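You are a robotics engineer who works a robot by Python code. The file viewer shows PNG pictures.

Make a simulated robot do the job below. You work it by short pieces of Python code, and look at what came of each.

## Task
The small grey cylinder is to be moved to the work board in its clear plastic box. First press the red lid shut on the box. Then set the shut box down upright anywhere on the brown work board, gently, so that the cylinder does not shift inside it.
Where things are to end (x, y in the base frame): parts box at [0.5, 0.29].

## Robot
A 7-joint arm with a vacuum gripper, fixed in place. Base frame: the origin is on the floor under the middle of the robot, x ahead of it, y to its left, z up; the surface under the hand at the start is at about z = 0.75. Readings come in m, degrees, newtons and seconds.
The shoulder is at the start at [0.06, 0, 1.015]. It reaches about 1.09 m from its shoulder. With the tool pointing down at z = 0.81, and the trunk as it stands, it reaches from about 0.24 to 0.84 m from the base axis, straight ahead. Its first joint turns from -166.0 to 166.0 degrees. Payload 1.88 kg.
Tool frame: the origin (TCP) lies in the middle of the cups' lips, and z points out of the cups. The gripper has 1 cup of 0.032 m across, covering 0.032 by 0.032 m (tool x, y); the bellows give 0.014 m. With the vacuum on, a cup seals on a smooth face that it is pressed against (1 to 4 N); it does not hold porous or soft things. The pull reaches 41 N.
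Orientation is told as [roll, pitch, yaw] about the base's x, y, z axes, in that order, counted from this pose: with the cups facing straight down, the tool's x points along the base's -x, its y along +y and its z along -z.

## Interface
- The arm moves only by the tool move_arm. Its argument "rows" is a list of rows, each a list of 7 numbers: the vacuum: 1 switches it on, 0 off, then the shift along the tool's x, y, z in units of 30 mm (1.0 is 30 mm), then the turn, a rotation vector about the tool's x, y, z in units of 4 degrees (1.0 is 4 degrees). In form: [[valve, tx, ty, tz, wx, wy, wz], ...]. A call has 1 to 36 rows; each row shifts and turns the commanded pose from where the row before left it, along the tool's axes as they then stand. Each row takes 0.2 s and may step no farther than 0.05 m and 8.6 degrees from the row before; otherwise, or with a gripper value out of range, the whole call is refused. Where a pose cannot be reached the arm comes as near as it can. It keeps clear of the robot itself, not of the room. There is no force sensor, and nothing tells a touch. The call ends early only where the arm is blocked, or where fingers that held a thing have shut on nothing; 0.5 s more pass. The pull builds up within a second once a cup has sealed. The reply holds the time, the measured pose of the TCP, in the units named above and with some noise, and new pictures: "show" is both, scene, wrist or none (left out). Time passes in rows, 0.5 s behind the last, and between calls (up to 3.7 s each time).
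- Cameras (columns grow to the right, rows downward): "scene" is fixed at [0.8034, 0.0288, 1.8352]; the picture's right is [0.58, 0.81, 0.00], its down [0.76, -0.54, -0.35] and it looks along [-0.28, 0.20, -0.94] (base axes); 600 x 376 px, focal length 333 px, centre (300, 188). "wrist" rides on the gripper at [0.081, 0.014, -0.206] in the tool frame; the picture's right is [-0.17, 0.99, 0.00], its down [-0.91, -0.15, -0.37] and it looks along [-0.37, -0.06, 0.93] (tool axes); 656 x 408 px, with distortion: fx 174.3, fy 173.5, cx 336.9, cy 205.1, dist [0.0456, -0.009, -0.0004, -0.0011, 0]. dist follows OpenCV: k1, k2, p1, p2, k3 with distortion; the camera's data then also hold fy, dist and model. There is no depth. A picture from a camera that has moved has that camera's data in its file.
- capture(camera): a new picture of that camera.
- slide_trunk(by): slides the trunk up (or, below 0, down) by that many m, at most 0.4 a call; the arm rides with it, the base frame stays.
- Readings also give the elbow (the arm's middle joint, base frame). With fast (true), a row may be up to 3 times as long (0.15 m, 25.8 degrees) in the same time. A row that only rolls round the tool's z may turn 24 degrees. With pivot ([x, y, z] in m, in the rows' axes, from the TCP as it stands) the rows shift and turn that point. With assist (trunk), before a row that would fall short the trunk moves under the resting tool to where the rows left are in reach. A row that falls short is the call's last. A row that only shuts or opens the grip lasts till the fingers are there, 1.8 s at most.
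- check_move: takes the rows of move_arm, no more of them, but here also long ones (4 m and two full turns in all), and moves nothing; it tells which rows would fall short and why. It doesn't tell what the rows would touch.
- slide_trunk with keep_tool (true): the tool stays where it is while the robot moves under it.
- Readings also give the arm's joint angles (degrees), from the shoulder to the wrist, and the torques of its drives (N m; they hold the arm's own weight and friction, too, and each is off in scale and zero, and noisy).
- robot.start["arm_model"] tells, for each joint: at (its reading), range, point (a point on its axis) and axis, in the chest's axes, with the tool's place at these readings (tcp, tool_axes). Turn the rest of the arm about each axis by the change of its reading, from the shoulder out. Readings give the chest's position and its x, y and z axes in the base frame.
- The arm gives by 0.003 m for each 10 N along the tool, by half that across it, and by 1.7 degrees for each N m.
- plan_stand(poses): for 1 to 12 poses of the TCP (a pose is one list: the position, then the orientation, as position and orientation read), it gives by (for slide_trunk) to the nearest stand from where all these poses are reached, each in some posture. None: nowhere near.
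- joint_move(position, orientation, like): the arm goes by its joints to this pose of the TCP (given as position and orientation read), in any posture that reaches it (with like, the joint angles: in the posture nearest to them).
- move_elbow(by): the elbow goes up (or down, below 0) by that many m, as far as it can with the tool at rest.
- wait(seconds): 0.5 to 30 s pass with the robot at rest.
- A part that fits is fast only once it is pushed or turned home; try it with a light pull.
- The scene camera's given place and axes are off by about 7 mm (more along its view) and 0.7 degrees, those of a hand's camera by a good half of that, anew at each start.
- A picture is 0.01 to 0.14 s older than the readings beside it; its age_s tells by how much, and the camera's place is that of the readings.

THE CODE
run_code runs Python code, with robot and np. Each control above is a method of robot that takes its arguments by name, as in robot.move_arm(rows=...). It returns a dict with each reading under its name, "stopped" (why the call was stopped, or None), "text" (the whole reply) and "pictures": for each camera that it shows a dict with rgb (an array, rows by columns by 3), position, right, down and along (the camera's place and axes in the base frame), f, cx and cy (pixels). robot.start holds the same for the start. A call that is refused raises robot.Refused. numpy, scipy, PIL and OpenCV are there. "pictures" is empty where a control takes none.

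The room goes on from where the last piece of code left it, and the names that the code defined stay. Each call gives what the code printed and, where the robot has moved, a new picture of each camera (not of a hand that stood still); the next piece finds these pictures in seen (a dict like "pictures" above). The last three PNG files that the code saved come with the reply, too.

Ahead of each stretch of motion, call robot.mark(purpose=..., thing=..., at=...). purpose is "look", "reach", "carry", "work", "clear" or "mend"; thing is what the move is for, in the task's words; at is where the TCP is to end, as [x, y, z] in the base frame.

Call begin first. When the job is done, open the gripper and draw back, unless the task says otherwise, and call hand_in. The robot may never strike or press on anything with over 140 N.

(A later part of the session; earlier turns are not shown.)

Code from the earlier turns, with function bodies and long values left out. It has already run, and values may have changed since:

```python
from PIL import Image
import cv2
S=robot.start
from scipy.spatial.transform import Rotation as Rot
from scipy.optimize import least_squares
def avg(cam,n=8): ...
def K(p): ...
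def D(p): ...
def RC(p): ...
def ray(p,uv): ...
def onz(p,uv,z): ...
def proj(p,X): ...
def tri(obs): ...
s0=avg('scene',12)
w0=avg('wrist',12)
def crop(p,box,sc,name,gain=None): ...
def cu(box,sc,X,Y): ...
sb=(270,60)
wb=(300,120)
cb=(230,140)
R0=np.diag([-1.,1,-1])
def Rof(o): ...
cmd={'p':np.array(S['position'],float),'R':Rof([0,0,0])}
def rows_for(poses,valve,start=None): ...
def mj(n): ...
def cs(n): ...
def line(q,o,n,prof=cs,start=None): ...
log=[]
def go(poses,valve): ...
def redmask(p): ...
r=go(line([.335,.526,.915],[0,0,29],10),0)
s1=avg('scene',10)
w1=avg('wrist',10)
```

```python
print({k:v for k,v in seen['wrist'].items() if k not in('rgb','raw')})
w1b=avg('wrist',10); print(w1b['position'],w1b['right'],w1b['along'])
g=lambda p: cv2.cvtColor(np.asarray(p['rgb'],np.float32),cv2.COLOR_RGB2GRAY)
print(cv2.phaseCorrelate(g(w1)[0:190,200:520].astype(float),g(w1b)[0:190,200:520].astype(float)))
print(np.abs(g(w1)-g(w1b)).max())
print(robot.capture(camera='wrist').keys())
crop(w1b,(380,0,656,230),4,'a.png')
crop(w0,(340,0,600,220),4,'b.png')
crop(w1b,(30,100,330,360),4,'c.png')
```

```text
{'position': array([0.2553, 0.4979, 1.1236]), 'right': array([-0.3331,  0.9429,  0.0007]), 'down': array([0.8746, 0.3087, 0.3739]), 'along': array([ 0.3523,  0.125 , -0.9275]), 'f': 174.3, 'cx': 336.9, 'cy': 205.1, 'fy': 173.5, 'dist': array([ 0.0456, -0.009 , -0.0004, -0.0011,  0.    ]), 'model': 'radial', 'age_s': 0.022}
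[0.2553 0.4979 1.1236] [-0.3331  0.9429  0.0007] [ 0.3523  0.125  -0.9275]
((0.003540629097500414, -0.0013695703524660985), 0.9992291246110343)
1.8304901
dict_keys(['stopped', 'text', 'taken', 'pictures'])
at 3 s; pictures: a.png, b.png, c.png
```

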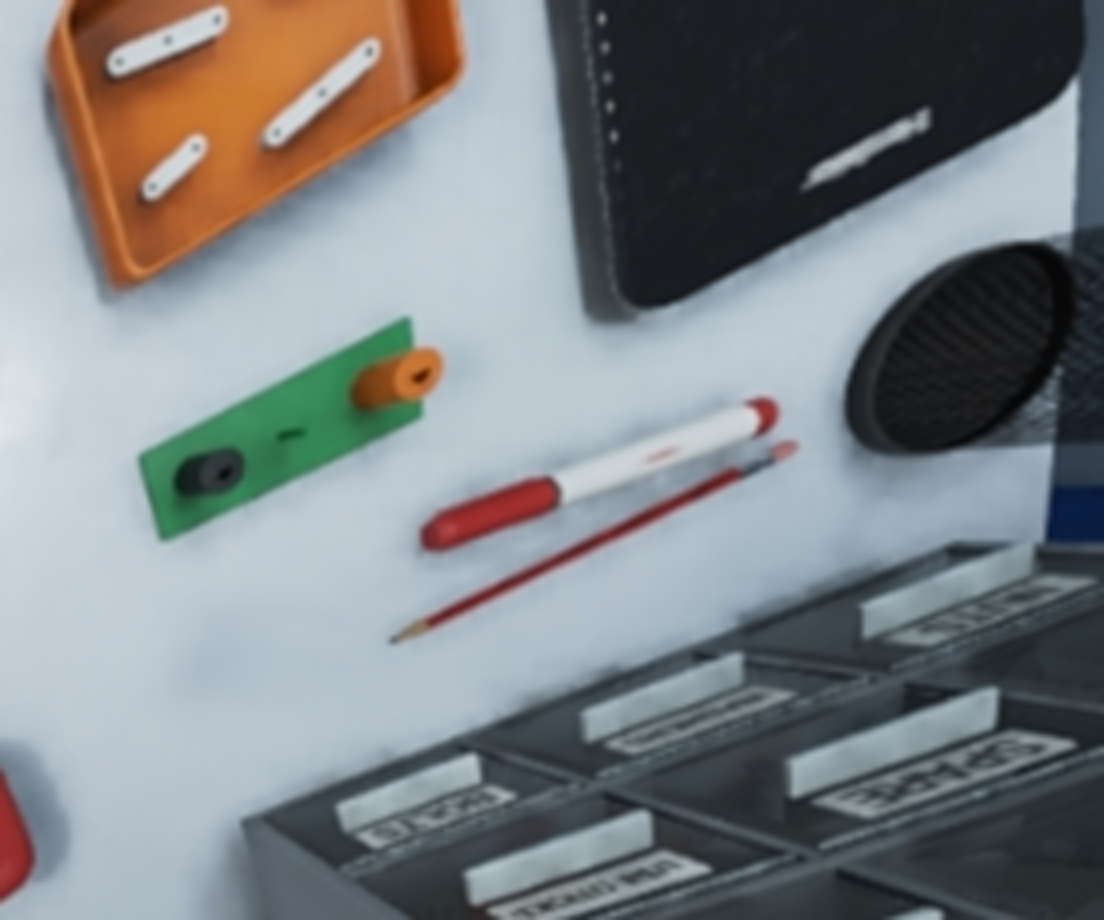

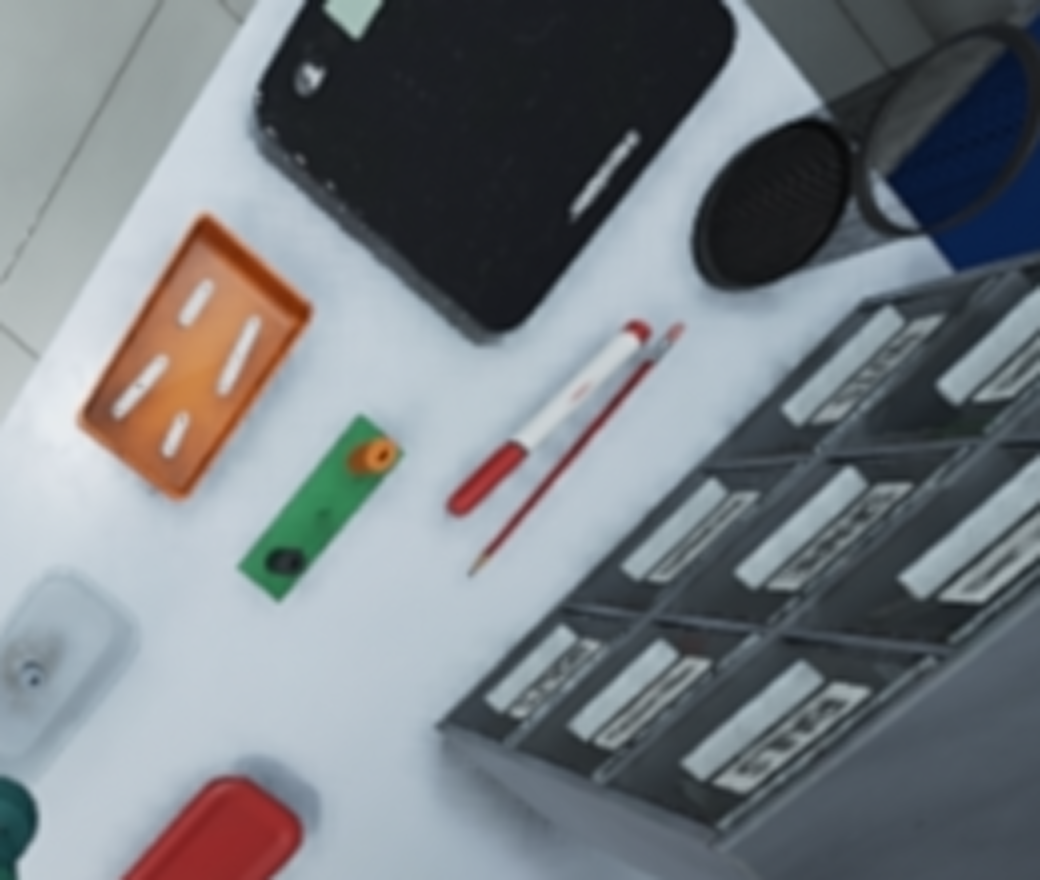

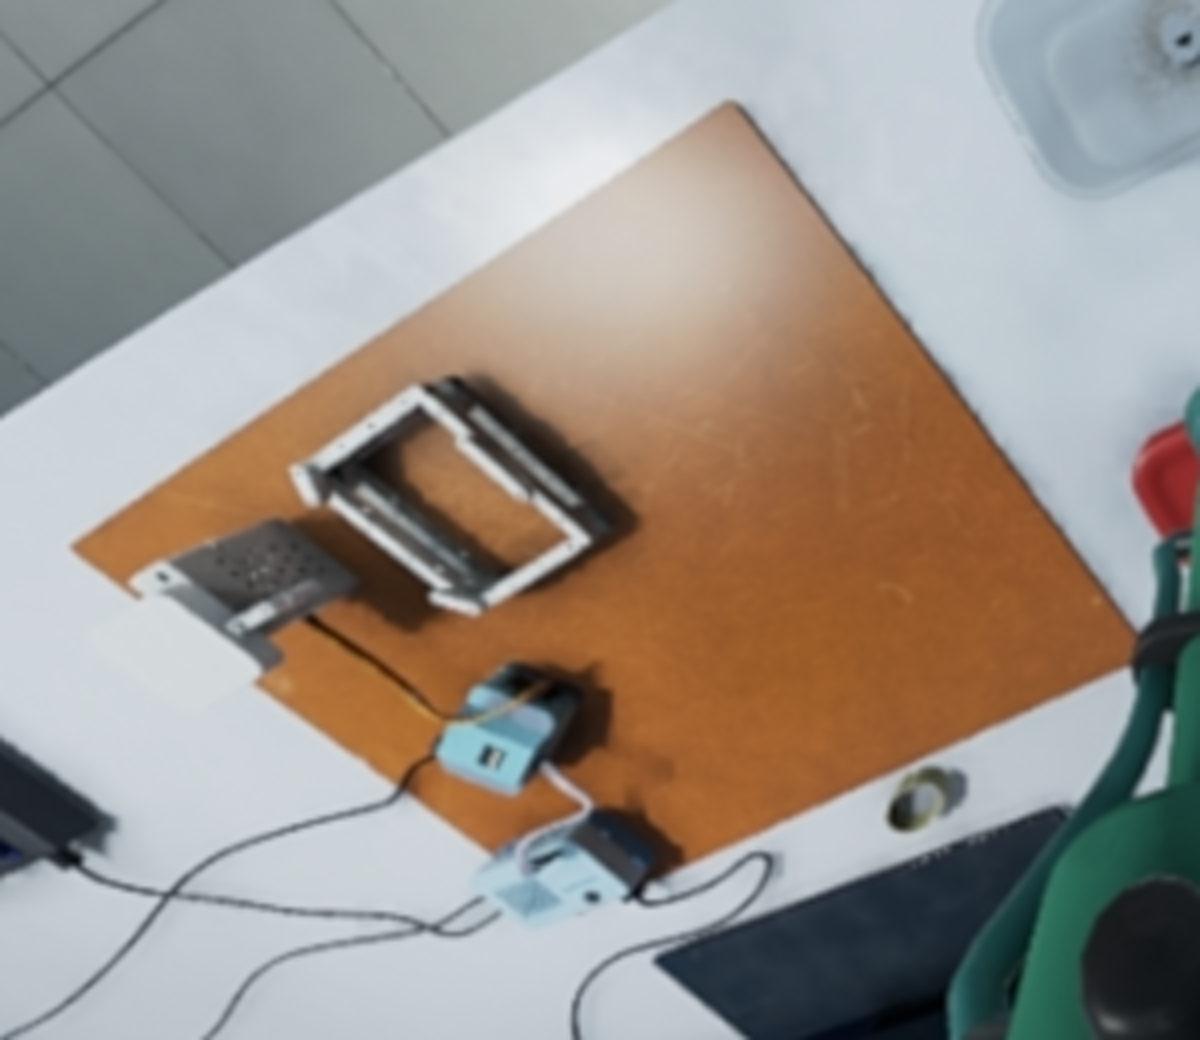

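```python
AM=S['arm_model']
def fk(r,jac=False):
    q=np.radians(np.array(r['joint angles'])-AM['at']); R=np.eye(3);t=np.zeros(3);ax=[];pt=[]
    for i in range(7):
        a=np.array(AM['axis'][i]);a/=np.linalg.norm(a);p=np.array(AM['point'][i])
        ax.append(R@a);pt.append(R@p+t)
        Ri=Rot.from_rotvec(a*q[i]).as_matrix(); t=R@(p-Ri@p)+t; R=R@Ri
    tc=R@np.array(AM['tcp'])+t; C=np.array(r['chest axes']).T
    if jac: return np.array([np.r_[np.cross(a,tc-p),a] for a,p in zip(ax,pt)])
    return C@tc+r['chest position'], Rot.from_matrix(C@R@np.array(AM['tool_axes']).T@R0).as_euler('xyz',degrees=True)
print(fk(S),fk(r))
A=lambda X,Y:cu((380,0),4,X,Y); B=lambda X,Y:cu((340,0),4,X,Y); C_=lambda X,Y:cu((30,100),4,X,Y)
E=lambda X,Y:cu((240,0),5,X,Y); F=lambda X,Y:cu((220,0),3,X,Y); G=lambda X,Y:cu((230,140),5,X,Y)
views={'s':s0,'w0':w0,'w1':w1}
L={
'g1':{'w1':A(139,455),'w0':B(238,567),'s':cu(sb,8,468,172)},
'g2':{'w1':A(163,541),'w0':B(279,603),'s':cu(sb,8,553,183)},
'g3':{'w1':A(411,315),'w0':B(361,413),'s':E(461,284)},
'otop':{'w1':A(421,374),'w0':B(381,455)},
'pentip':{'w1':A(393,640),'w0':B(471,574),'s':E(636,334)},
'eraser':{'w1':A(785,450),'w0':B(677,331),'s':E(642,171)},
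'capjoin':{'w1':A(553,491),'w0':B(519,447),'s':E(596,251)},
'link1':{'w1':A(173,168),'w0':B(176,434),'s':E(331,343)},
'link2':{'w1':A(322,93),'w0':B(240,355),'s':E(347,287)},
'link3':{'w1':A(168,41),'w0':B(141,386),'s':E(285,328)},
'cyl':{'w1':cu((200,40),4,503,277),'w0':cu((315,135),14,470,492),'s':cu((280,75),16,360,488)},
'b1':{'w1':C_(733,98),'w0':F(221,619),'s':G(208,90)},
'b2':{'w0':cu(wb,7,590,955),'s':G(765,148)},
'b4':{'w1':C_(70,547),'w0':F(53,904),'s':G(80,892)},
'cab':{'w1':A(243,823),'w0':B(437,727),'s':E(713,443)},
'h1':{'w1':A(998,688),'w0':B(852,466)},
'h2':{'w1':A(742,652),'w0':B(716,477)},
'h3':{'w1':A(651,811),'w0':B(667,638)},
'logo':{'w1':A(868,150),'w0':B(605,175),'s':E(516,127)},
'speck':{'w1':C_(1096,601),'s':G(684,148)},
}
for k,o in L.items(): print(k,tri([(views[v],uv) for v,uv in o.items()]), tri([(views[v],uv) for v,uv in o.items() if v!='s'])[0] if 'w0' in o and 'w1' in o else '')
crop(w1,(315,185,360,230),20,'a.png')
print(proj(w1,r['position']),proj(w0,S['position']),proj(s0,S['position']),proj(s0,r['position']))
a=crop(s0,(278,25,308,55),20,None);b=crop(s1,(324,80,354,110),20,None);Image.fromarray(np.hstack([a,b])).save('b.png')
crop(w0,(315,185,360,230),20,'c.png')
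```

```text
(array([0.2031, 0.432 , 1.0916]), array([0.0609, 0.0316, 0.0668])) (array([0.3333, 0.5233, 0.919 ]), array([ 0.0667, -0.0128, 29.0367]))
g1 (array([0.1704, 0.6218, 0.7454]), [array([-1.1, -1.5]), array([-0.5, -0.1]), array([ 1.2, -0.3])]) [0.1713 0.6252 0.742 ]
g2 (array([0.2009, 0.6503, 0.7486]), [array([-1.3, -1.1]), array([-0.4, -0. ]), array([ 1. , -0.5])]) [0.2016 0.6529 0.7475]
g3 (array([0.0887, 0.701 , 0.7555]), [array([-0.6, -2.5]), array([-0.3,  0.3]), array([ 1. , -0.2])]) [0.0879 0.7069 0.7479]
otop (array([0.1162, 0.7072, 0.7768]), [array([-0.9, -0.5]), array([0.7, 0. ])]) [0.1162 0.7072 0.7768]
pentip (array([0.2056, 0.7852, 0.7508]), [array([-0.1, -0.6]), array([-0.1,  0.2]), array([ 0.2, -0.1])]) [0.2058 0.7884 0.747 ]
eraser (array([0.0793, 0.8948, 0.7529]), [array([ 0.1, -0.8]), array([0. , 0.3]), array([ 0.2, -0. ])]) [0.0787 0.8982 0.7497]
capjoin (array([0.1281, 0.8032, 0.7606]), [array([ 0.1, -0.8]), array([0.5, 0.2]), array([-0. ,  0.2])]) [0.1279 0.8054 0.7572]
link1 (array([0.0776, 0.5803, 0.7555]), [array([-0.6, -3.3]), array([-0.3, -0.3]), array([1.3, 0.2])]) [0.0778 0.5838 0.7487]
link2 (array([0.0409, 0.6227, 0.7571]), [array([-0.3, -3.5]), array([-0.3, -0.2]), array([1.3, 0.2])]) [0.0406 0.6267 0.7507]
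link3 (array([0.0455, 0.5591, 0.7553]), [array([-0.6, -4.2]), array([-0.4, -0.6]), array([1.5, 0.5])]) [0.046  0.5624 0.7492]
cyl (array([0.2203, 0.4615, 0.7741]), [array([-1.7, -2.6]), array([-0.5, -0.5]), array([1.8, 0.1])]) [0.2229 0.464  0.7678]
b1 (array([0.3192, 0.2559, 0.7339]), [array([-2.8, -2.2]), array([-1., -1.]), array([2.6, 0.5])]) [0.323  0.2586 0.7314]
b2 (array([0.5844, 0.5512, 0.7377]), [array([-0.5, -0.2]), array([ 0.5, -0.2])]) 
b4 (array([ 0.7278, -0.1101,  0.7218]), [array([-2.6, -1.5]), array([-1.7, -0.3]), array([4. , 0.4])]) [ 0.7275 -0.1006  0.7248]
cab (array([0.3192, 0.7724, 0.746 ]), [array([-0.6, -0.5]), array([-0.4,  0.1]), array([ 0.5, -0.5])]) [0.3199 0.7749 0.7445]
h1 (array([0.1678, 0.9027, 0.8666]), [array([-0.4, -0.5]), array([0.4, 0.2])]) [0.1678 0.9027 0.8666]
h2 (array([0.1669, 0.9038, 0.7898]), [array([-0., -0.]), array([0., 0.])]) [0.1669 0.9038 0.7898]
h3 (array([0.2446, 0.8285, 0.8642]), [array([-0.1, -0.2]), array([0.1, 0.1])]) [0.2446 0.8285 0.8642]
logo (array([-0.0051,  0.8258,  0.7693]), [array([ 1.4, -2.6]), array([0.1, 0.3]), array([0.5, 0.4])]) [-0.0072  0.832   0.7619]
speck (array([0.5511, 0.5062, 0.7364]), [array([-1., -1.]), array([ 1. , -0.4])]) 
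[[335.5095 203.7308]] [[337.4462 205.0784]] [[293.503   41.6767]] [[339.5186  94.1109]]
at 3 s; pictures: a.png, b.png, c.png
```

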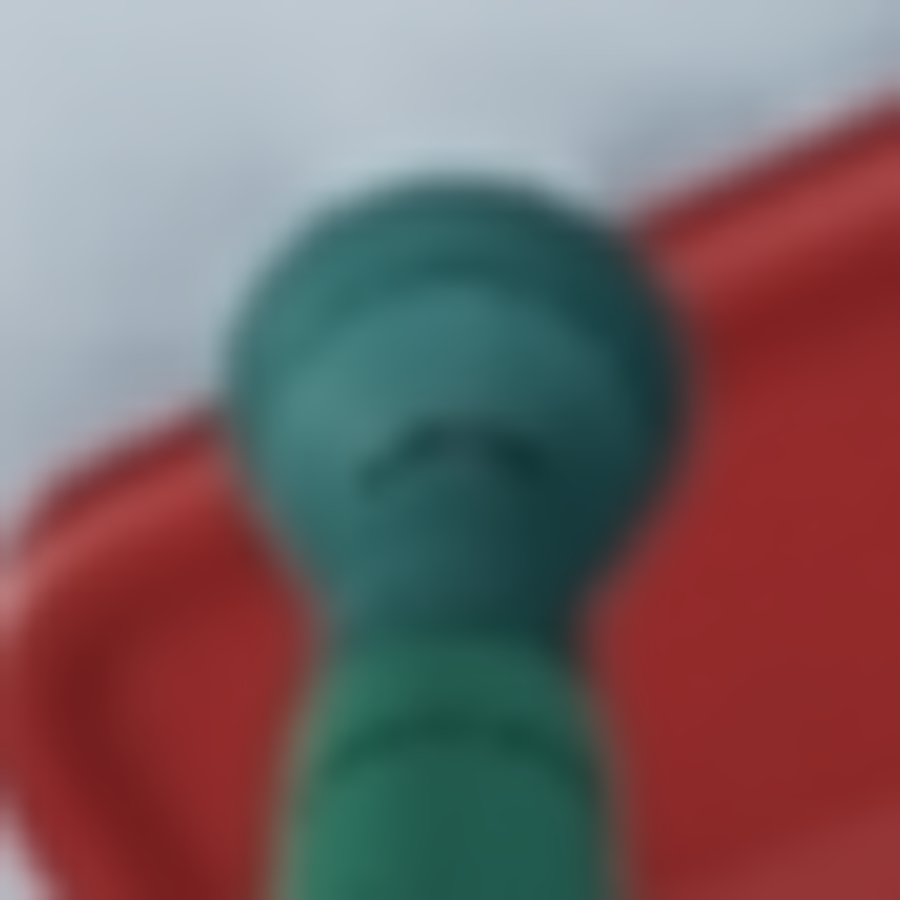

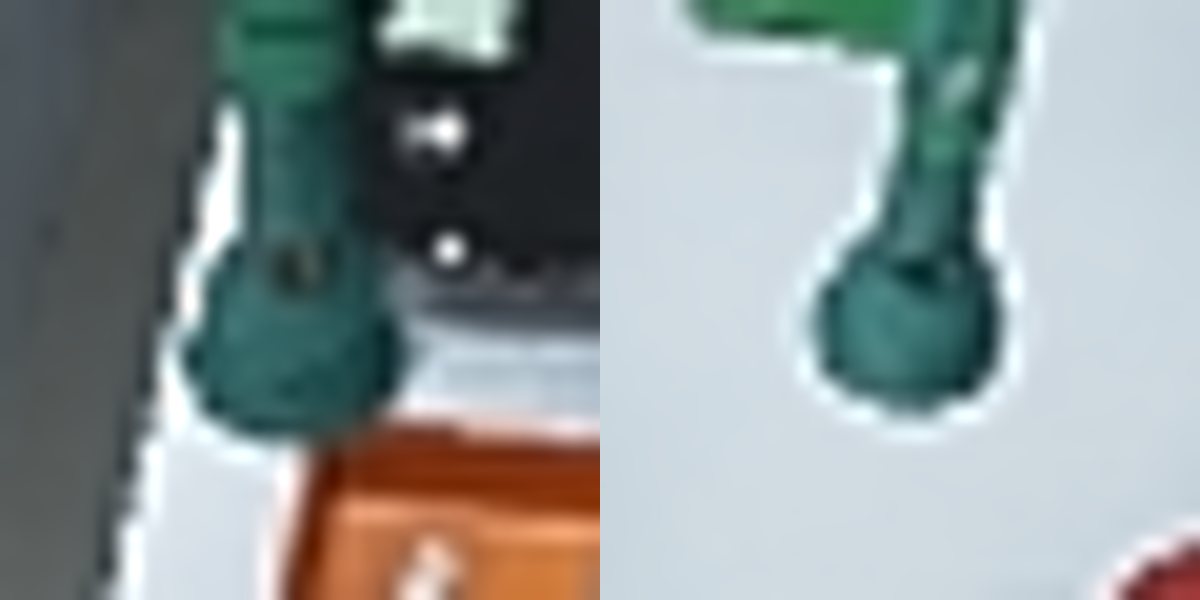

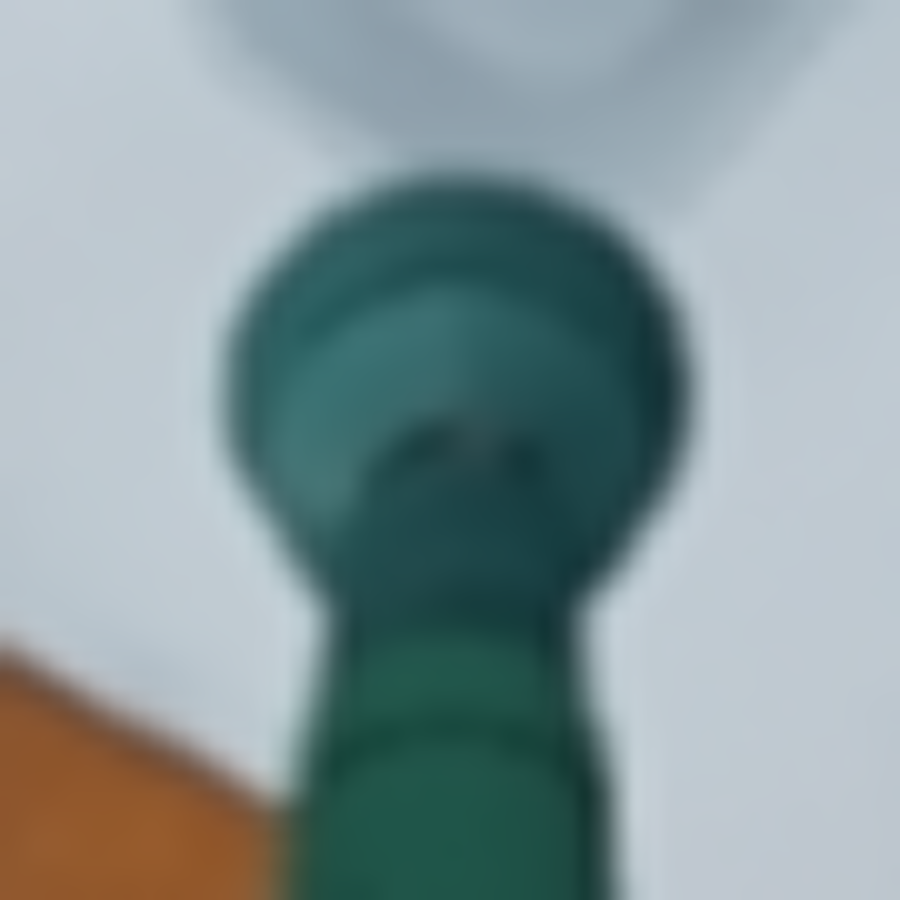

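```python
Rct=RC(w0)@Rof([0.08,0.0,0.0])  # camera <- tool (nominal, from start)
Rct1=RC(w1)@Rof([0.08,0.0,29.0]); print(Rct,Rct1,sep='\n')
Rct=Rot.from_matrix([Rct,Rct1]).mean().as_matrix()
CT=np.array([.081,.014,-.206])
def toolpose(p):
    Rt=RC(p).T@Rct; return np.array(p['position'])-Rt@CT,Rt
def corr(p,x,e=None):
    q=dict(p);M=RC(p); pos=np.array(p['position'])+M.T@x[3:6]; M=Rot.from_rotvec(x[:3]).as_matrix()@M
    if e is not None: pos=pos+e[3:6]; M=Rot.from_rotvec(e[:3]).as_matrix()@M
    q['position']=pos;q['right'],q['down'],q['along']=M; return q
cups={'w0':(292.2,42.1),'w1':(338.9,96.1)}
samez=[['b1','b2','b4','speck'],['g1','g2','g3']]
def BA(verbose=True):
    global XW,XS,EV,V,PT
    names=list(L); wv=[v for v in views if v!='s']
    P0=np.array([tri([(views[v],uv) for v,uv in L[k].items()])[0] for k in names])
    n0=12+6*len(wv)
    def cams(x):
        V={'s':corr(views['s'],x[6:12])}
        for i,v in enumerate(wv): V[v]=corr(views[v],x[:6],x[12+6*i:18+6*i])
        return V
    idx={v:[i for i,k in enumerate(names) if v in L[k]] for v in views}
    UV={v:np.array([L[names[i]][v] for i in idx[v]]) for v in views}
    def res(x):
        V=cams(x);P=x[n0:].reshape(-1,3);o=[]
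        for v in views:
            if len(idx[v]): o.append(((proj(V[v],P[idx[v]])-UV[v])/(.4 if v=='s' else .35)).ravel())
        o+= [x[:3]/np.radians(.45),x[3:6]/.004,x[6:9]/np.radians(.7),x[9:12]/np.array([.007,.007,.012])]
        for i,v in enumerate(wv):
            e=x[12+6*i:18+6*i]; o+=[e[:3]/np.radians(.07),e[3:]/.0006]
            if v in cups: o.append((proj(V['s'],toolpose(views[v])[0]+e[3:])[0]-cups[v])/.4)
        o.append((proj(corr(w0,x[:6]),toolpose(w0)[0])[0]-(337.5,204.2))/np.array([.3,.6]))
        for gp in samez:
            z=np.array([P[names.index(k),2] for k in gp]); o.append((z-z.mean())/.001)
        return np.concatenate(o)
    s=least_squares(res,np.r_[np.zeros(n0),P0.ravel()],x_scale=.001,loss='soft_l1',f_scale=2)
    x=s.x;XW=x[:6];XS=x[6:12];EV={v:x[12+6*i:18+6*i] for i,v in enumerate(wv)};V=cams(x);PT=dict(zip(names,x[n0:].reshape(-1,3)))
    sd=np.sqrt(np.diag(np.linalg.inv(s.jac.T@s.jac)))
    print('rms',np.sqrt(np.mean(s.fun**2)))
    print('wrist',np.degrees(XW[:3]),XW[3:]*1e3,'sd',np.degrees(sd[:3]),sd[3:6]*1e3);print('scene',np.degrees(XS[:3]),XS[3:]*1e3)
    for v in wv: print(v,np.degrees(EV[v][:3]),EV[v][3:]*1e3)
    if verbose:
        for i,k in enumerate(names):
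            if not k.startswith('_'): print(k,PT[k],(sd[n0+3*i:n0+3*i+3]*1e3).round(1),{v:(proj(V[v],PT[k])[0]-uv).round(1).tolist() for v,uv in L[k].items()})
BA()
crop(w1,(265,45,385,160),9,'a.png',(120,230))
crop(w1,(305,175,405,250),11,'b.png',(0,200))
```

```text
[[-0.166   0.9861  0.0019]
 [-0.9146 -0.1532 -0.3741]
 [-0.3686 -0.0638  0.9274]]
[[-0.1658  0.9862  0.0007]
 [-0.9146 -0.1535 -0.3741]
 [-0.3688 -0.0627  0.9274]]
rms 0.5412867660630393
wrist [0.1519 0.4739 0.2749] [  1.082   -0.4085 -15.6174] sd [0.1886 0.1563 0.2759] [0.7478 1.1062 1.9798]
scene [-0.2804 -0.1745  0.5013] [ 3.7108 -3.5312 15.3198]
w0 [ 0.0129 -0.0296 -0.0056] [0.0826 0.3491 0.2917]
w1 [-0.0147  0.0366  0.012 ] [-0.0694 -0.397  -0.2685]
g1 [0.1665 0.6219 0.7526] [1.4 1.4 3. ] {'w1': [0.0, -0.0], 'w0': [-0.2, 0.2], 's': [0.0, -0.5]}
g2 [0.1966 0.6519 0.753 ] [1.4 1.5 2.9] {'w1': [-0.2, 0.1], 'w0': [0.0, -0.2], 's': [0.2, -0.3]}
g3 [0.0811 0.7061 0.7535] [1.8 1.9 2.9] {'w1': [-0.3, -0.0], 'w0': [0.2, -0.3], 's': [0.4, -0.0]}
otop [0.1106 0.7056 0.7856] [1.8 2.  3.3] {'w1': [-0.2, -0.1], 'w0': [0.3, 0.1]}
pentip [0.2008 0.7883 0.7534] [1.8 2.4 3.5] {'w1': [0.1, 0.0], 'w0': [-0.1, 0.0], 's': [-0.1, 0.3]}
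eraser [0.0722 0.8988 0.7549] [2.4 2.9 3.3] {'w1': [-0.0, 0.0], 'w0': [0.0, -0.0], 's': [-0.1, -0.1]}
capjoin [0.1221 0.8056 0.7635] [2.  2.5 3.4] {'w1': [-0.1, 0.0], 'w0': [0.3, 0.0], 's': [-0.6, 0.2]}
link1 [0.0725 0.5806 0.7592] [1.7 1.5 3.2] {'w1': [0.1, 0.0], 'w0': [-0.0, 0.1], 's': [-0.2, 0.1]}
link2 [0.0346 0.6239 0.7597] [1.9 1.7 3.1] {'w1': [0.0, 0.0], 'w0': [-0.1, -0.0], 's': [-0.1, -0.1]}
link3 [0.0406 0.5589 0.7599] [1.8 1.6 3.1] {'w1': [0.1, 0.0], 'w0': [-0.1, 0.1], 's': [-0.1, 0.2]}
cyl [0.2182 0.4605 0.7834] [1.2 1.  2.9] {'w1': [0.1, -0.1], 'w0': [-0.0, 0.1], 's': [0.0, 0.1]}
b1 [0.3176 0.2569 0.7516] [1.9 1.6 2.7] {'w1': [-0.2, 0.1], 'w0': [0.1, -0.2], 's': [0.1, -0.1]}
b2 [0.5799 0.5517 0.7521] [2.4 2.2 2.8] {'w0': [0.2, -0.1], 's': [-0.1, 0.2]}
b4 [ 0.7182 -0.0977  0.7514] [4.6 3.8 3. ] {'w1': [-0.0, -0.0], 'w0': [-0.1, 0.2], 's': [0.1, -0.1]}
cab [0.3158 0.7735 0.7528] [1.8 2.4 3.4] {'w1': [0.1, -0.2], 'w0': [-0.2, 0.2], 's': [0.3, 0.0]}
h1 [0.1619 0.9035 0.8743] [2.2 2.6 2.6] {'w1': [-0.0, -0.1], 'w0': [0.1, 0.1]}
h2 [0.161  0.9057 0.7949] [2.3 3.1 3.3] {'w1': [0.1, 0.2], 'w0': [-0.2, -0.2]}
h3 [0.2394 0.8302 0.8714] [1.9 2.6 2.8] {'w1': [0.0, 0.1], 'w0': [-0.1, -0.1]}
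logo [-0.0142  0.8313  0.7683] [2.4 2.6 3.1] {'w1': [0.0, -0.0], 'w0': [0.0, 0.0], 's': [-0.0, 0.1]}
speck [0.5483 0.5053 0.7525] [2.2 1.8 2.7] {'w1': [0.1, -0.2], 's': [0.1, 0.3]}
at 3 s; pictures: a.png, b.png
```

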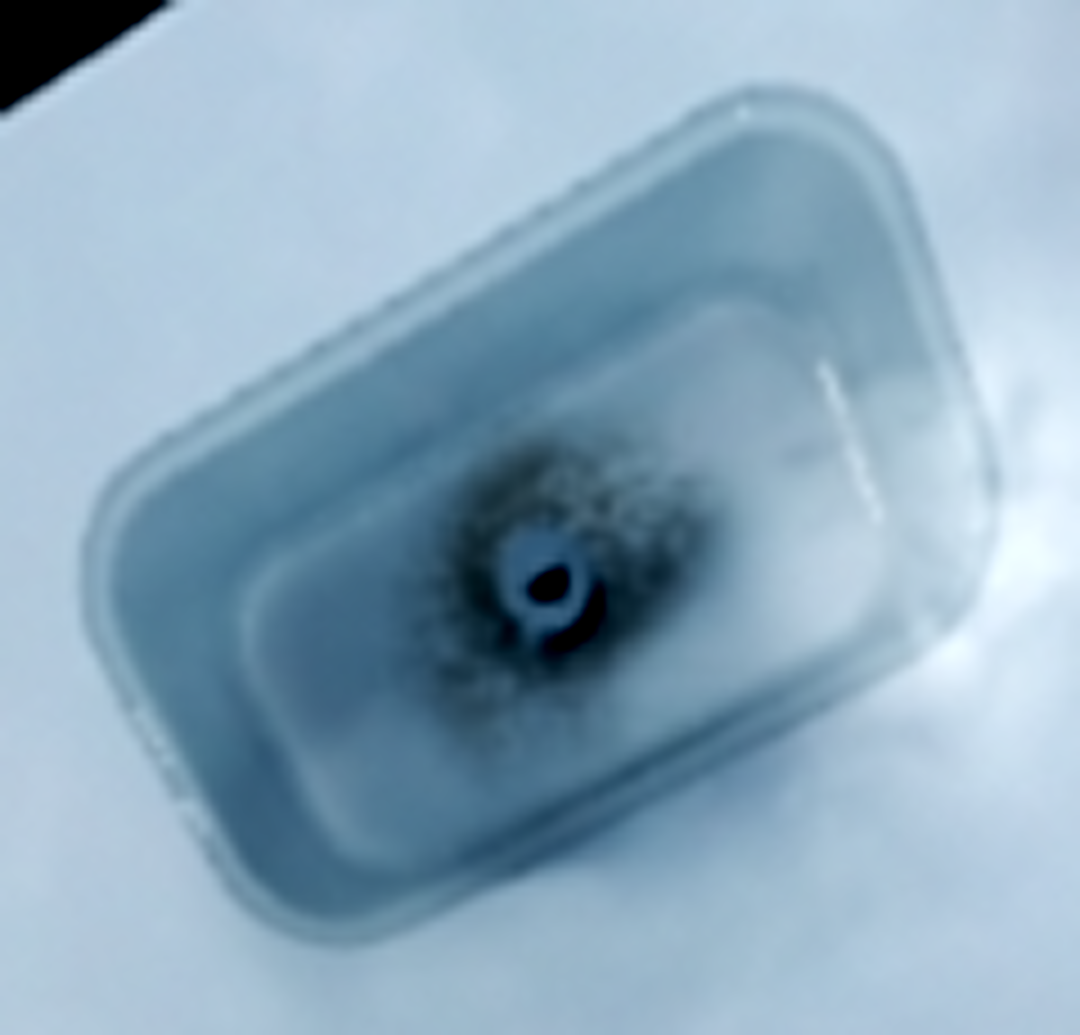

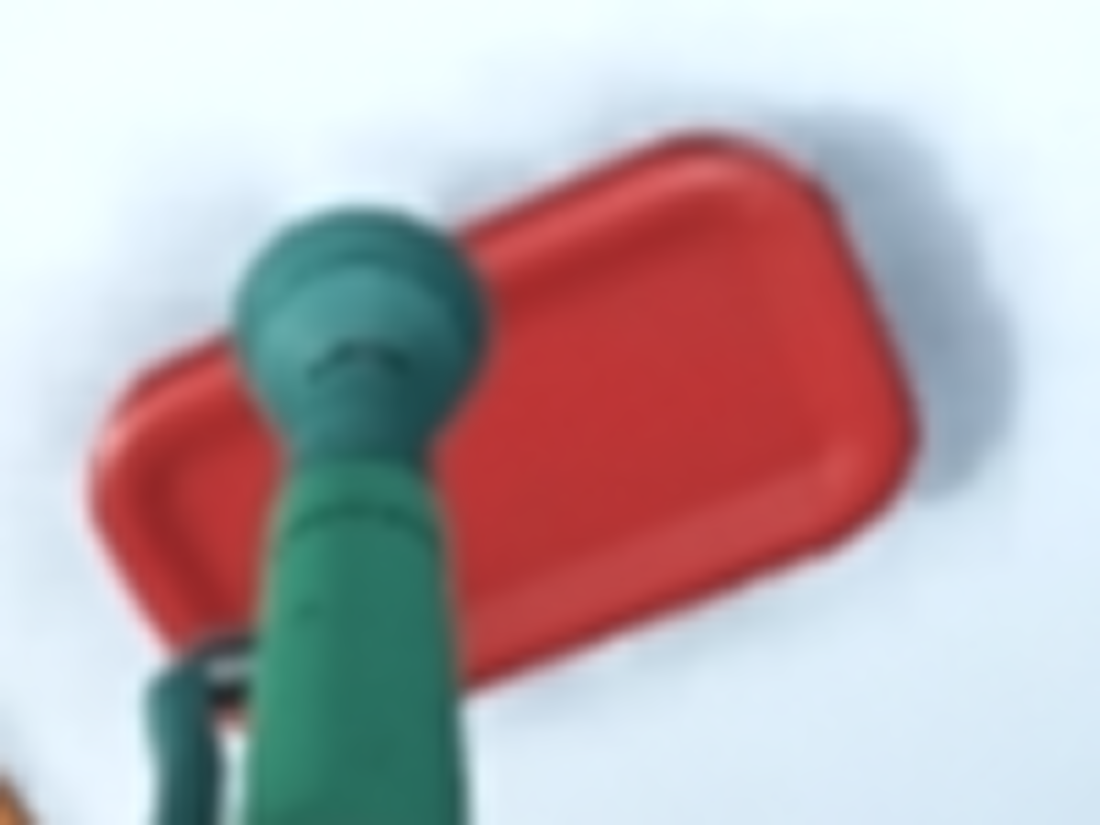

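```python
import inspect
def BA(verbose=True):
    global XW,XS,EV,V,PT
    names=list(L); wv=[v for v in views if v!='s']
    P0=np.array([tri([(views[v],uv) for v,uv in L[k].items()])[0] for k in names])
    n0=12+6*len(wv)
    def cams(x):
        V={'s':corr(views['s'],x[6:12])}
        for i,v in enumerate(wv): V[v]=corr(views[v],x[:6],x[12+6*i:18+6*i])
        return V
    idx={v:[i for i,k in enumerate(names) if v in L[k]] for v in views}
    UV={v:np.array([L[names[i]][v] for i in idx[v]]) for v in views}
    def res(x):
        V=cams(x);P=x[n0:].reshape(-1,3);o=[]
        for v in views:
            if len(idx[v]): o.append(((proj(V[v],P[idx[v]])-UV[v])/(.4 if v=='s' else .3)).ravel())
        o+= [x[:3]/np.radians(.45),x[3:6]/np.array([.004,.004,.012]),x[6:9]/np.radians(.7),x[9:12]/np.array([.007,.007,.02])]
        for i,v in enumerate(wv):
            e=x[12+6*i:18+6*i]; o+=[e[:3]/np.radians(.07),e[3:]/.0008]
            if v in cups: o.append((proj(V['s'],toolpose(views[v])[0]+e[3:])[0]-cups[v])/.4)
        cw=corr(w0,x[:6]);t0=toolpose(w0)[0]
        o.append((proj(cw,t0)[0]-(337.5,204.2))/np.array([.3,.6]))
        o.append([(174.3*.016/np.linalg.norm(cw['position']-t0)-11.7)/.4])
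        for gp in samez:
            z=np.array([P[names.index(k),2] for k in gp]); o.append((z-z.mean())/.001)
        return np.concatenate(o)
    s=least_squares(res,np.r_[np.zeros(n0),P0.ravel()],x_scale=.001,loss='soft_l1',f_scale=2)
    x=s.x;XW=x[:6];XS=x[6:12];EV={v:x[12+6*i:18+6*i] for i,v in enumerate(wv)};V=cams(x);PT=dict(zip(names,x[n0:].reshape(-1,3)))
    sd=np.sqrt(np.diag(np.linalg.inv(s.jac.T@s.jac)))
    print('rms',np.sqrt(np.mean(s.fun**2)))
    print('wrist',np.degrees(XW[:3]),XW[3:]*1e3,'sd',np.degrees(sd[:3]),sd[3:6]*1e3);print('scene',np.degrees(XS[:3]),XS[3:]*1e3)
    for v in wv: print(v,np.degrees(EV[v][:3]),EV[v][3:]*1e3)
    for i,k in enumerate(names):
        if verbose is True or k in verbose: print(k,PT[k],(sd[n0+3*i:n0+3*i+3]*1e3).round(1),{v:(proj(V[v],PT[k])[0]-uv).round(1).tolist() for v,uv in L[k].items()})
BA(['g1','cyl','b1','b2','cab','pentip'])
from scipy.ndimage import map_coordinates
def rrsd(P,m):  # m: cx,cy,z,ang(short axis),a(half short),b(half long),r
    c,s=np.cos(np.radians(m[3])),np.sin(np.radians(m[3])); d=P[:,:2]-m[:2]
    q=np.abs(np.c_[d@[c,s],d@[-s,c]])-(np.array(m[4:6])-m[6])
    return np.linalg.norm(np.maximum(q,0),axis=1)+np.minimum(q.max(1),0)-m[6]
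def rrpts(m,step=.004):
    a,b,r=m[4:7];P=[];N=[]
    cs_=[(a-r,b-r),(-(a-r),b-r),(-(a-r),-(b-r)),(a-r,-(b-r))]
    for k in range(4):
        for t in np.arange(0,np.pi/2,step/r):
            n=np.array([np.cos(t+k*np.pi/2),np.sin(t+k*np.pi/2)]);P.append(cs_[k]+r*n);N.append(n)
        n=np.array([np.cos((k+1)*np.pi/2),np.sin((k+1)*np.pi/2)]);p0=np.array(cs_[k]);p1=np.array(cs_[(k+1)%4]);l=np.linalg.norm(p1-p0)
        for t in np.arange(0,l,step): P.append(p0+(p1-p0)*t/l+r*n);N.append(n)
    c,s=np.cos(np.radians(m[3])),np.sin(np.radians(m[3]));M=np.array([[c,s],[-s,c]])
    P=np.array(P)@M+m[:2];N=np.array(N)@M
    return np.c_[P,np.full(len(P),m[2])],np.c_[N,np.zeros(len(P))]
def lidedge(p,m,w=5):
    P,N=rrpts(m);u=proj(p,P);n=proj(p,P+N*.001)-u;n/=np.linalg.norm(n,axis=1)[:,None]
    a=np.asarray(p['rgb'],float);t=np.arange(-w,w+.01,.1);out=[]
    for ui,ni in zip(u,n):
        q=ui+t[:,None]*ni; pr=np.array([map_coordinates(a[...,c],[q[:,1],q[:,0]],order=1) for c in range(3)])
        if not(pr[0,0]>1.8*pr[1,0] and pr[:,-1].min()>95 and abs(pr[0,-1]-pr[1,-1])<30 and (pr[1]-pr[0]).max()<30): continue
        h=(pr[1,:15].mean()+pr[1,-10:].mean())/2;i=np.where(pr[1]<h)[0][-1]
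        if i<len(t)-1: out.append(ui+ni*(t[i]+.1*(h-pr[1,i])/(pr[1,i+1]-pr[1,i])))
    return np.array(out)
def fitrr(obs,m0,free=range(7)):
    free=list(free)
    def full(x): m=np.array(m0,float);m[free]=x;return m
    def res(x):
        m=full(x);o=[]
        for p,uv in obs:
            P=onz(p,uv,m[2]);o.append(rrsd(P,m)*p['f']/((P-p['position'])@p['along']))
        return np.concatenate(o)
    s=least_squares(res,np.array(m0,float)[free],loss='cauchy',f_scale=.4,x_scale=np.array([.001,.001,.001,1,.001,.001,.001])[free]);return full(s.x),np.median(np.abs(s.fun))
def overlay(p,box,sc,name,curves=(),pts=(),gain=None):
    a=np.ascontiguousarray(crop(p,box,sc,None,gain));cols=[(255,255,0),(0,255,0),(255,0,255),(0,0,255)]
    for i,P in enumerate(curves):
        for u in (proj(p,P)-box[:2]+.5)*sc-.5: cv2.circle(a,tuple(int(round(x)) for x in u),2,cols[i%4],-1)
    for u in pts: cv2.circle(a,tuple(int(round(x)) for x in (np.array(u)-box[:2]+.5)*sc-.5),2,(0,0,255),-1)
    if name: Image.fromarray(a).save(name)
    return a
lid=np.array([.408,.58,.768,44.5,.05,.083,.025])
for it in range(2):
    obs=[(V[v],lidedge(V[v],lid,4)) for v in V]; lid,e=fitrr(obs,lid);print('lid',lid,e,[len(o[1]) for o in obs])
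print('wrist only',fitrr(obs[1:],lid))
bw1=[cu((265,45),9,*x) for x in[(80,580),(92,505),(135,457),(250,388),(400,297),(550,203),(700,108),(770,83),(850,110),(905,170),(940,290),(975,410),(1001,490),(985,585),(880,683),(750,752),(600,830),(450,908),(340,946),(250,915),(195,830),(140,740),(95,655)]]
bw0=[cu((315,135),14,*x) for x in[(128,680),(160,590),(250,455),(350,305),(450,160),(500,108),(570,88),(640,110),(730,180),(815,255),(848,335),(825,425),(720,560),(600,705),(500,825),(220,800),(150,750)]]
bs=[cu((280,75),16,*x) for x in[(325,118),(430,130),(510,145),(570,185),(588,260),(572,390),(548,500),(525,620),(490,712),(350,735),(260,722),(170,700),(122,610),(150,460),(185,320),(205,235),(235,160)]]
bobs=[(V['w1'],np.array(bw1)),(V['w0'],np.array(bw0)),(V['s'],np.array(bs))]
box,e=fitrr(bobs,[.217,.46,.81,48,.048,.08,.025]);print('box',box,e)
print(fitrr(bobs[:2],box))
overlay(V['s'],(280,70,385,160),10,'a.png',[rrpts(lid)[0],rrpts(box)[0]])
overlay(V['w1'],(260,45,410,250),6,'b.png',[rrpts(lid)[0],rrpts(box)[0]])
```

```text
rms 0.45453139502807544
wrist [0.1431 0.5198 0.2259] [  1.2575  -0.2357 -16.8542] sd [0.1869 0.1615 0.2807] [0.7677 1.0989 1.9873]
scene [-0.3687 -0.1604  0.4193] [ 3.3544 -2.1062 15.3625]
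w0 [ 0.0103 -0.0173 -0.0004] [0.0692 0.4509 0.4264]
w1 [-0.0082  0.0274  0.0057] [-0.0666 -0.5126 -0.4131]
g1 [0.1663 0.622  0.7535] [1.5 1.5 3. ] {'w1': [0.1, -0.0], 'w0': [-0.2, 0.2], 's': [0.0, -0.5]}
pentip [0.2007 0.7885 0.7539] [1.9 2.5 3.5] {'w1': [0.1, 0.0], 'w0': [-0.1, 0.0], 's': [-0.1, 0.3]}
cyl [0.2178 0.4604 0.7841] [1.3 1.1 2.9] {'w1': [0.1, -0.0], 'w0': [-0.1, 0.1], 's': [0.0, 0.1]}
b1 [0.317  0.2566 0.7526] [1.9 1.7 2.7] {'w1': [-0.2, 0.1], 'w0': [0.1, -0.2], 's': [0.0, -0.2]}
b2 [0.5798 0.5509 0.7531] [2.6 2.2 2.8] {'w0': [0.1, -0.0], 's': [-0.1, 0.2]}
cab [0.3159 0.7738 0.7531] [1.9 2.5 3.5] {'w1': [0.1, -0.2], 'w0': [-0.2, 0.2], 's': [0.4, 0.0]}
lid [ 0.4094  0.5818  0.7653 45.2404  0.052   0.0861  0.0322] 0.27674387478992607 [124, 124, 87]
lid [ 0.4091  0.5817  0.766  45.182   0.052   0.086   0.0322] 0.2859706150251546 [126, 126, 90]
wrist only (array([ 0.4124,  0.5833,  0.7586, 45.2915,  0.0533,  0.0874,  0.0332]), np.float64(0.13516056380523367))
box [ 0.2183  0.4603  0.8098 45.2401  0.0451  0.081   0.0259] 0.15422746032099838
(array([ 0.2183,  0.4602,  0.8086, 45.2902,  0.0453,  0.0811,  0.0256]), np.float64(0.12647807754681734))
at 3 s; pictures: a.png, b.png
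```

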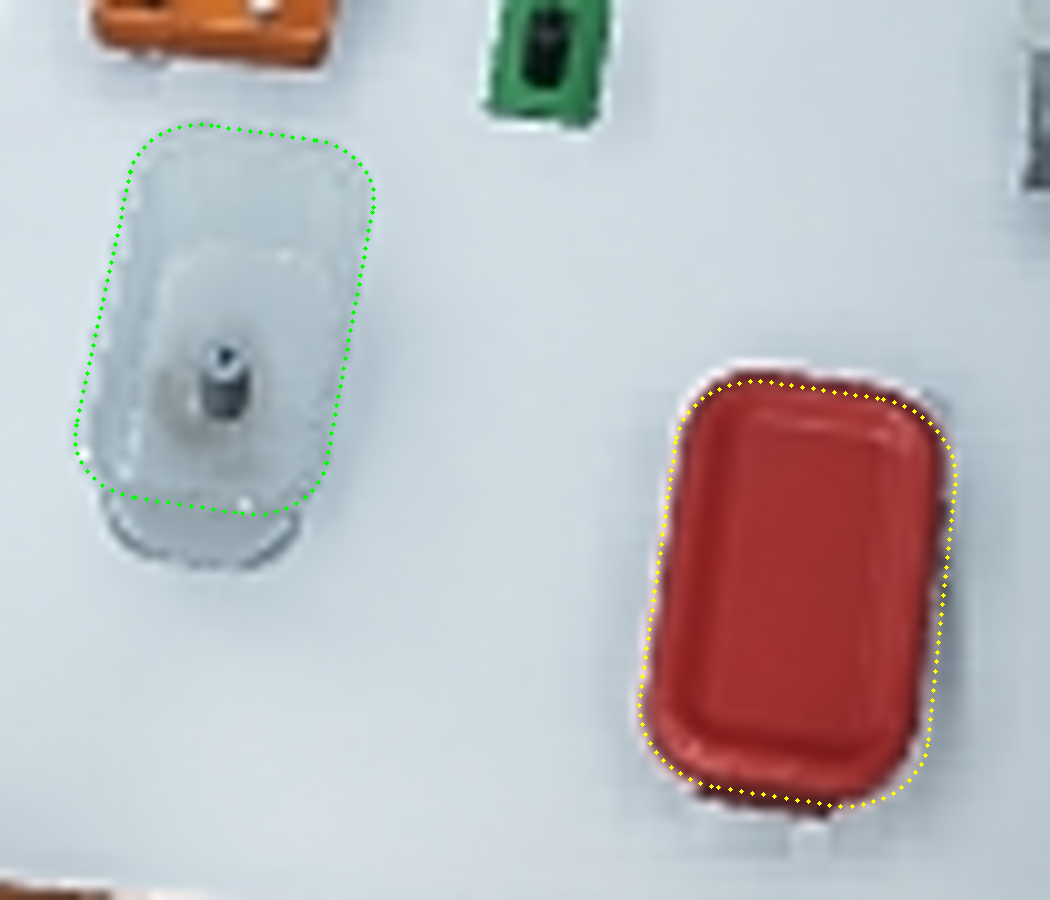

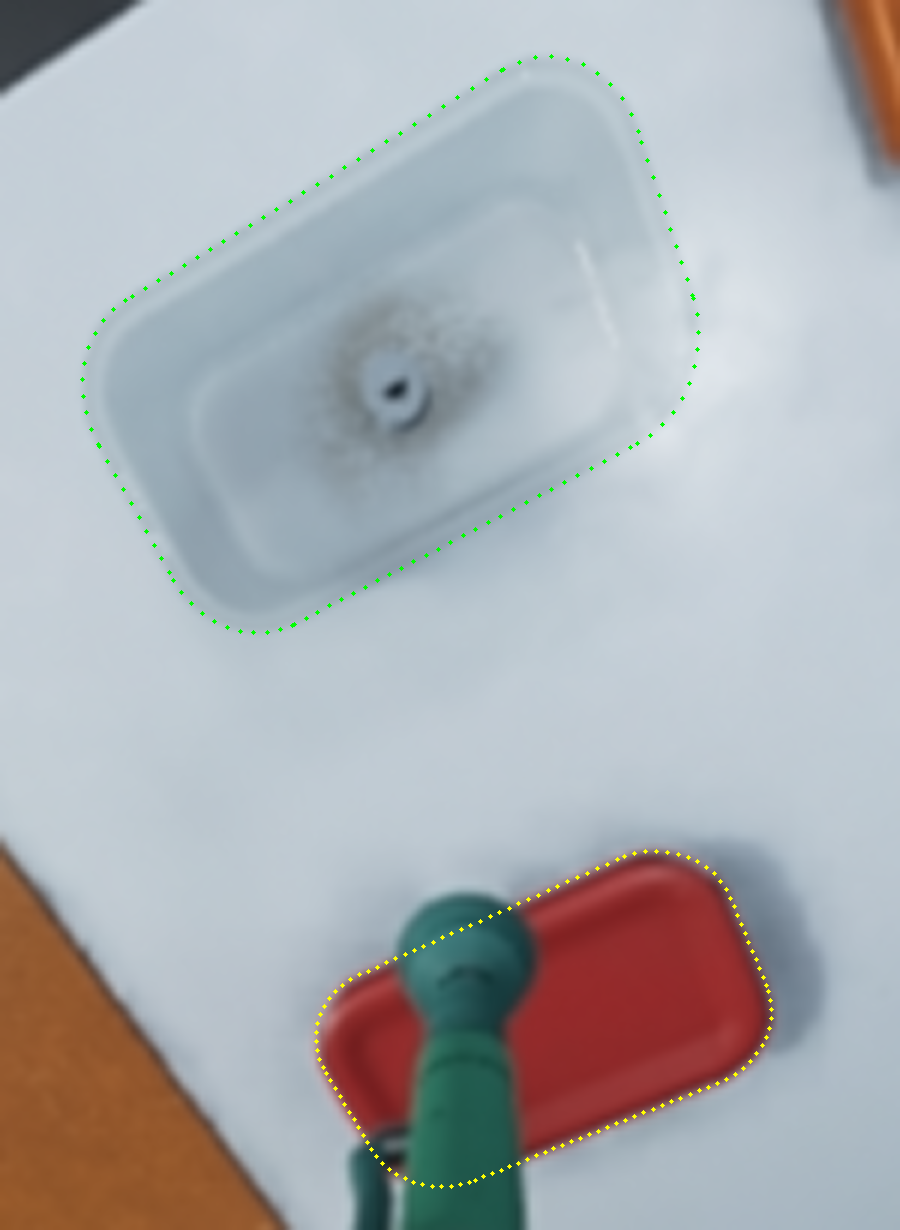

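```python
robot.mark(purpose='reach',thing='red lid',at=[.409,.582,.76])
r2=go(line([.4095,.5825,.792],[0,0,45.2],8),0)
s2=avg('scene',10); w2=avg('wrist',10)
print(toolpose(w2)[0],fk(r2))
overlay(corr(w2,XW),(260,130,420,260),7,'a.png',[rrpts(lid)[0]])
crop(s2,(330,85,400,165),13,'b.png')
crop(w2,(0,0,656,408),2,'c.png')
```

```text
cmd [0.4095 0.5825 0.792 ]
time: 5.2
position: [0.409, 0.5801, 0.792]
orientation: [-0.2, -0.1, 45.3]
joint angles: [-59.0, 46.6, 3.3, 68.6, -20.2, 72.1, -6.2]
joint torques: [0.36, -27.53, -17.53, -8.86, 0.13, -0.03, -0.04]
elbow: [0.224, 0.276, 1.2451]
joints allow a turn about the tool's z of: [180.0, -160.0]
trunk travel left (down, up): [-0.458, 0.132]
chest position: [0.0002, 0.0014, 1.0149]
chest axes: [[1.0, 0.0, -0.0003], [0.0, 1.0, -0.0015], [0.0003, 0.0015, 1.0]] | stopped: None
[0.4073 0.5808 0.7936] (array([0.4099, 0.5805, 0.7951]), array([-0.1129, -0.2336, 45.2956]))
at 5 s; pictures: scene, wrist, a.png, b.png, c.png
```

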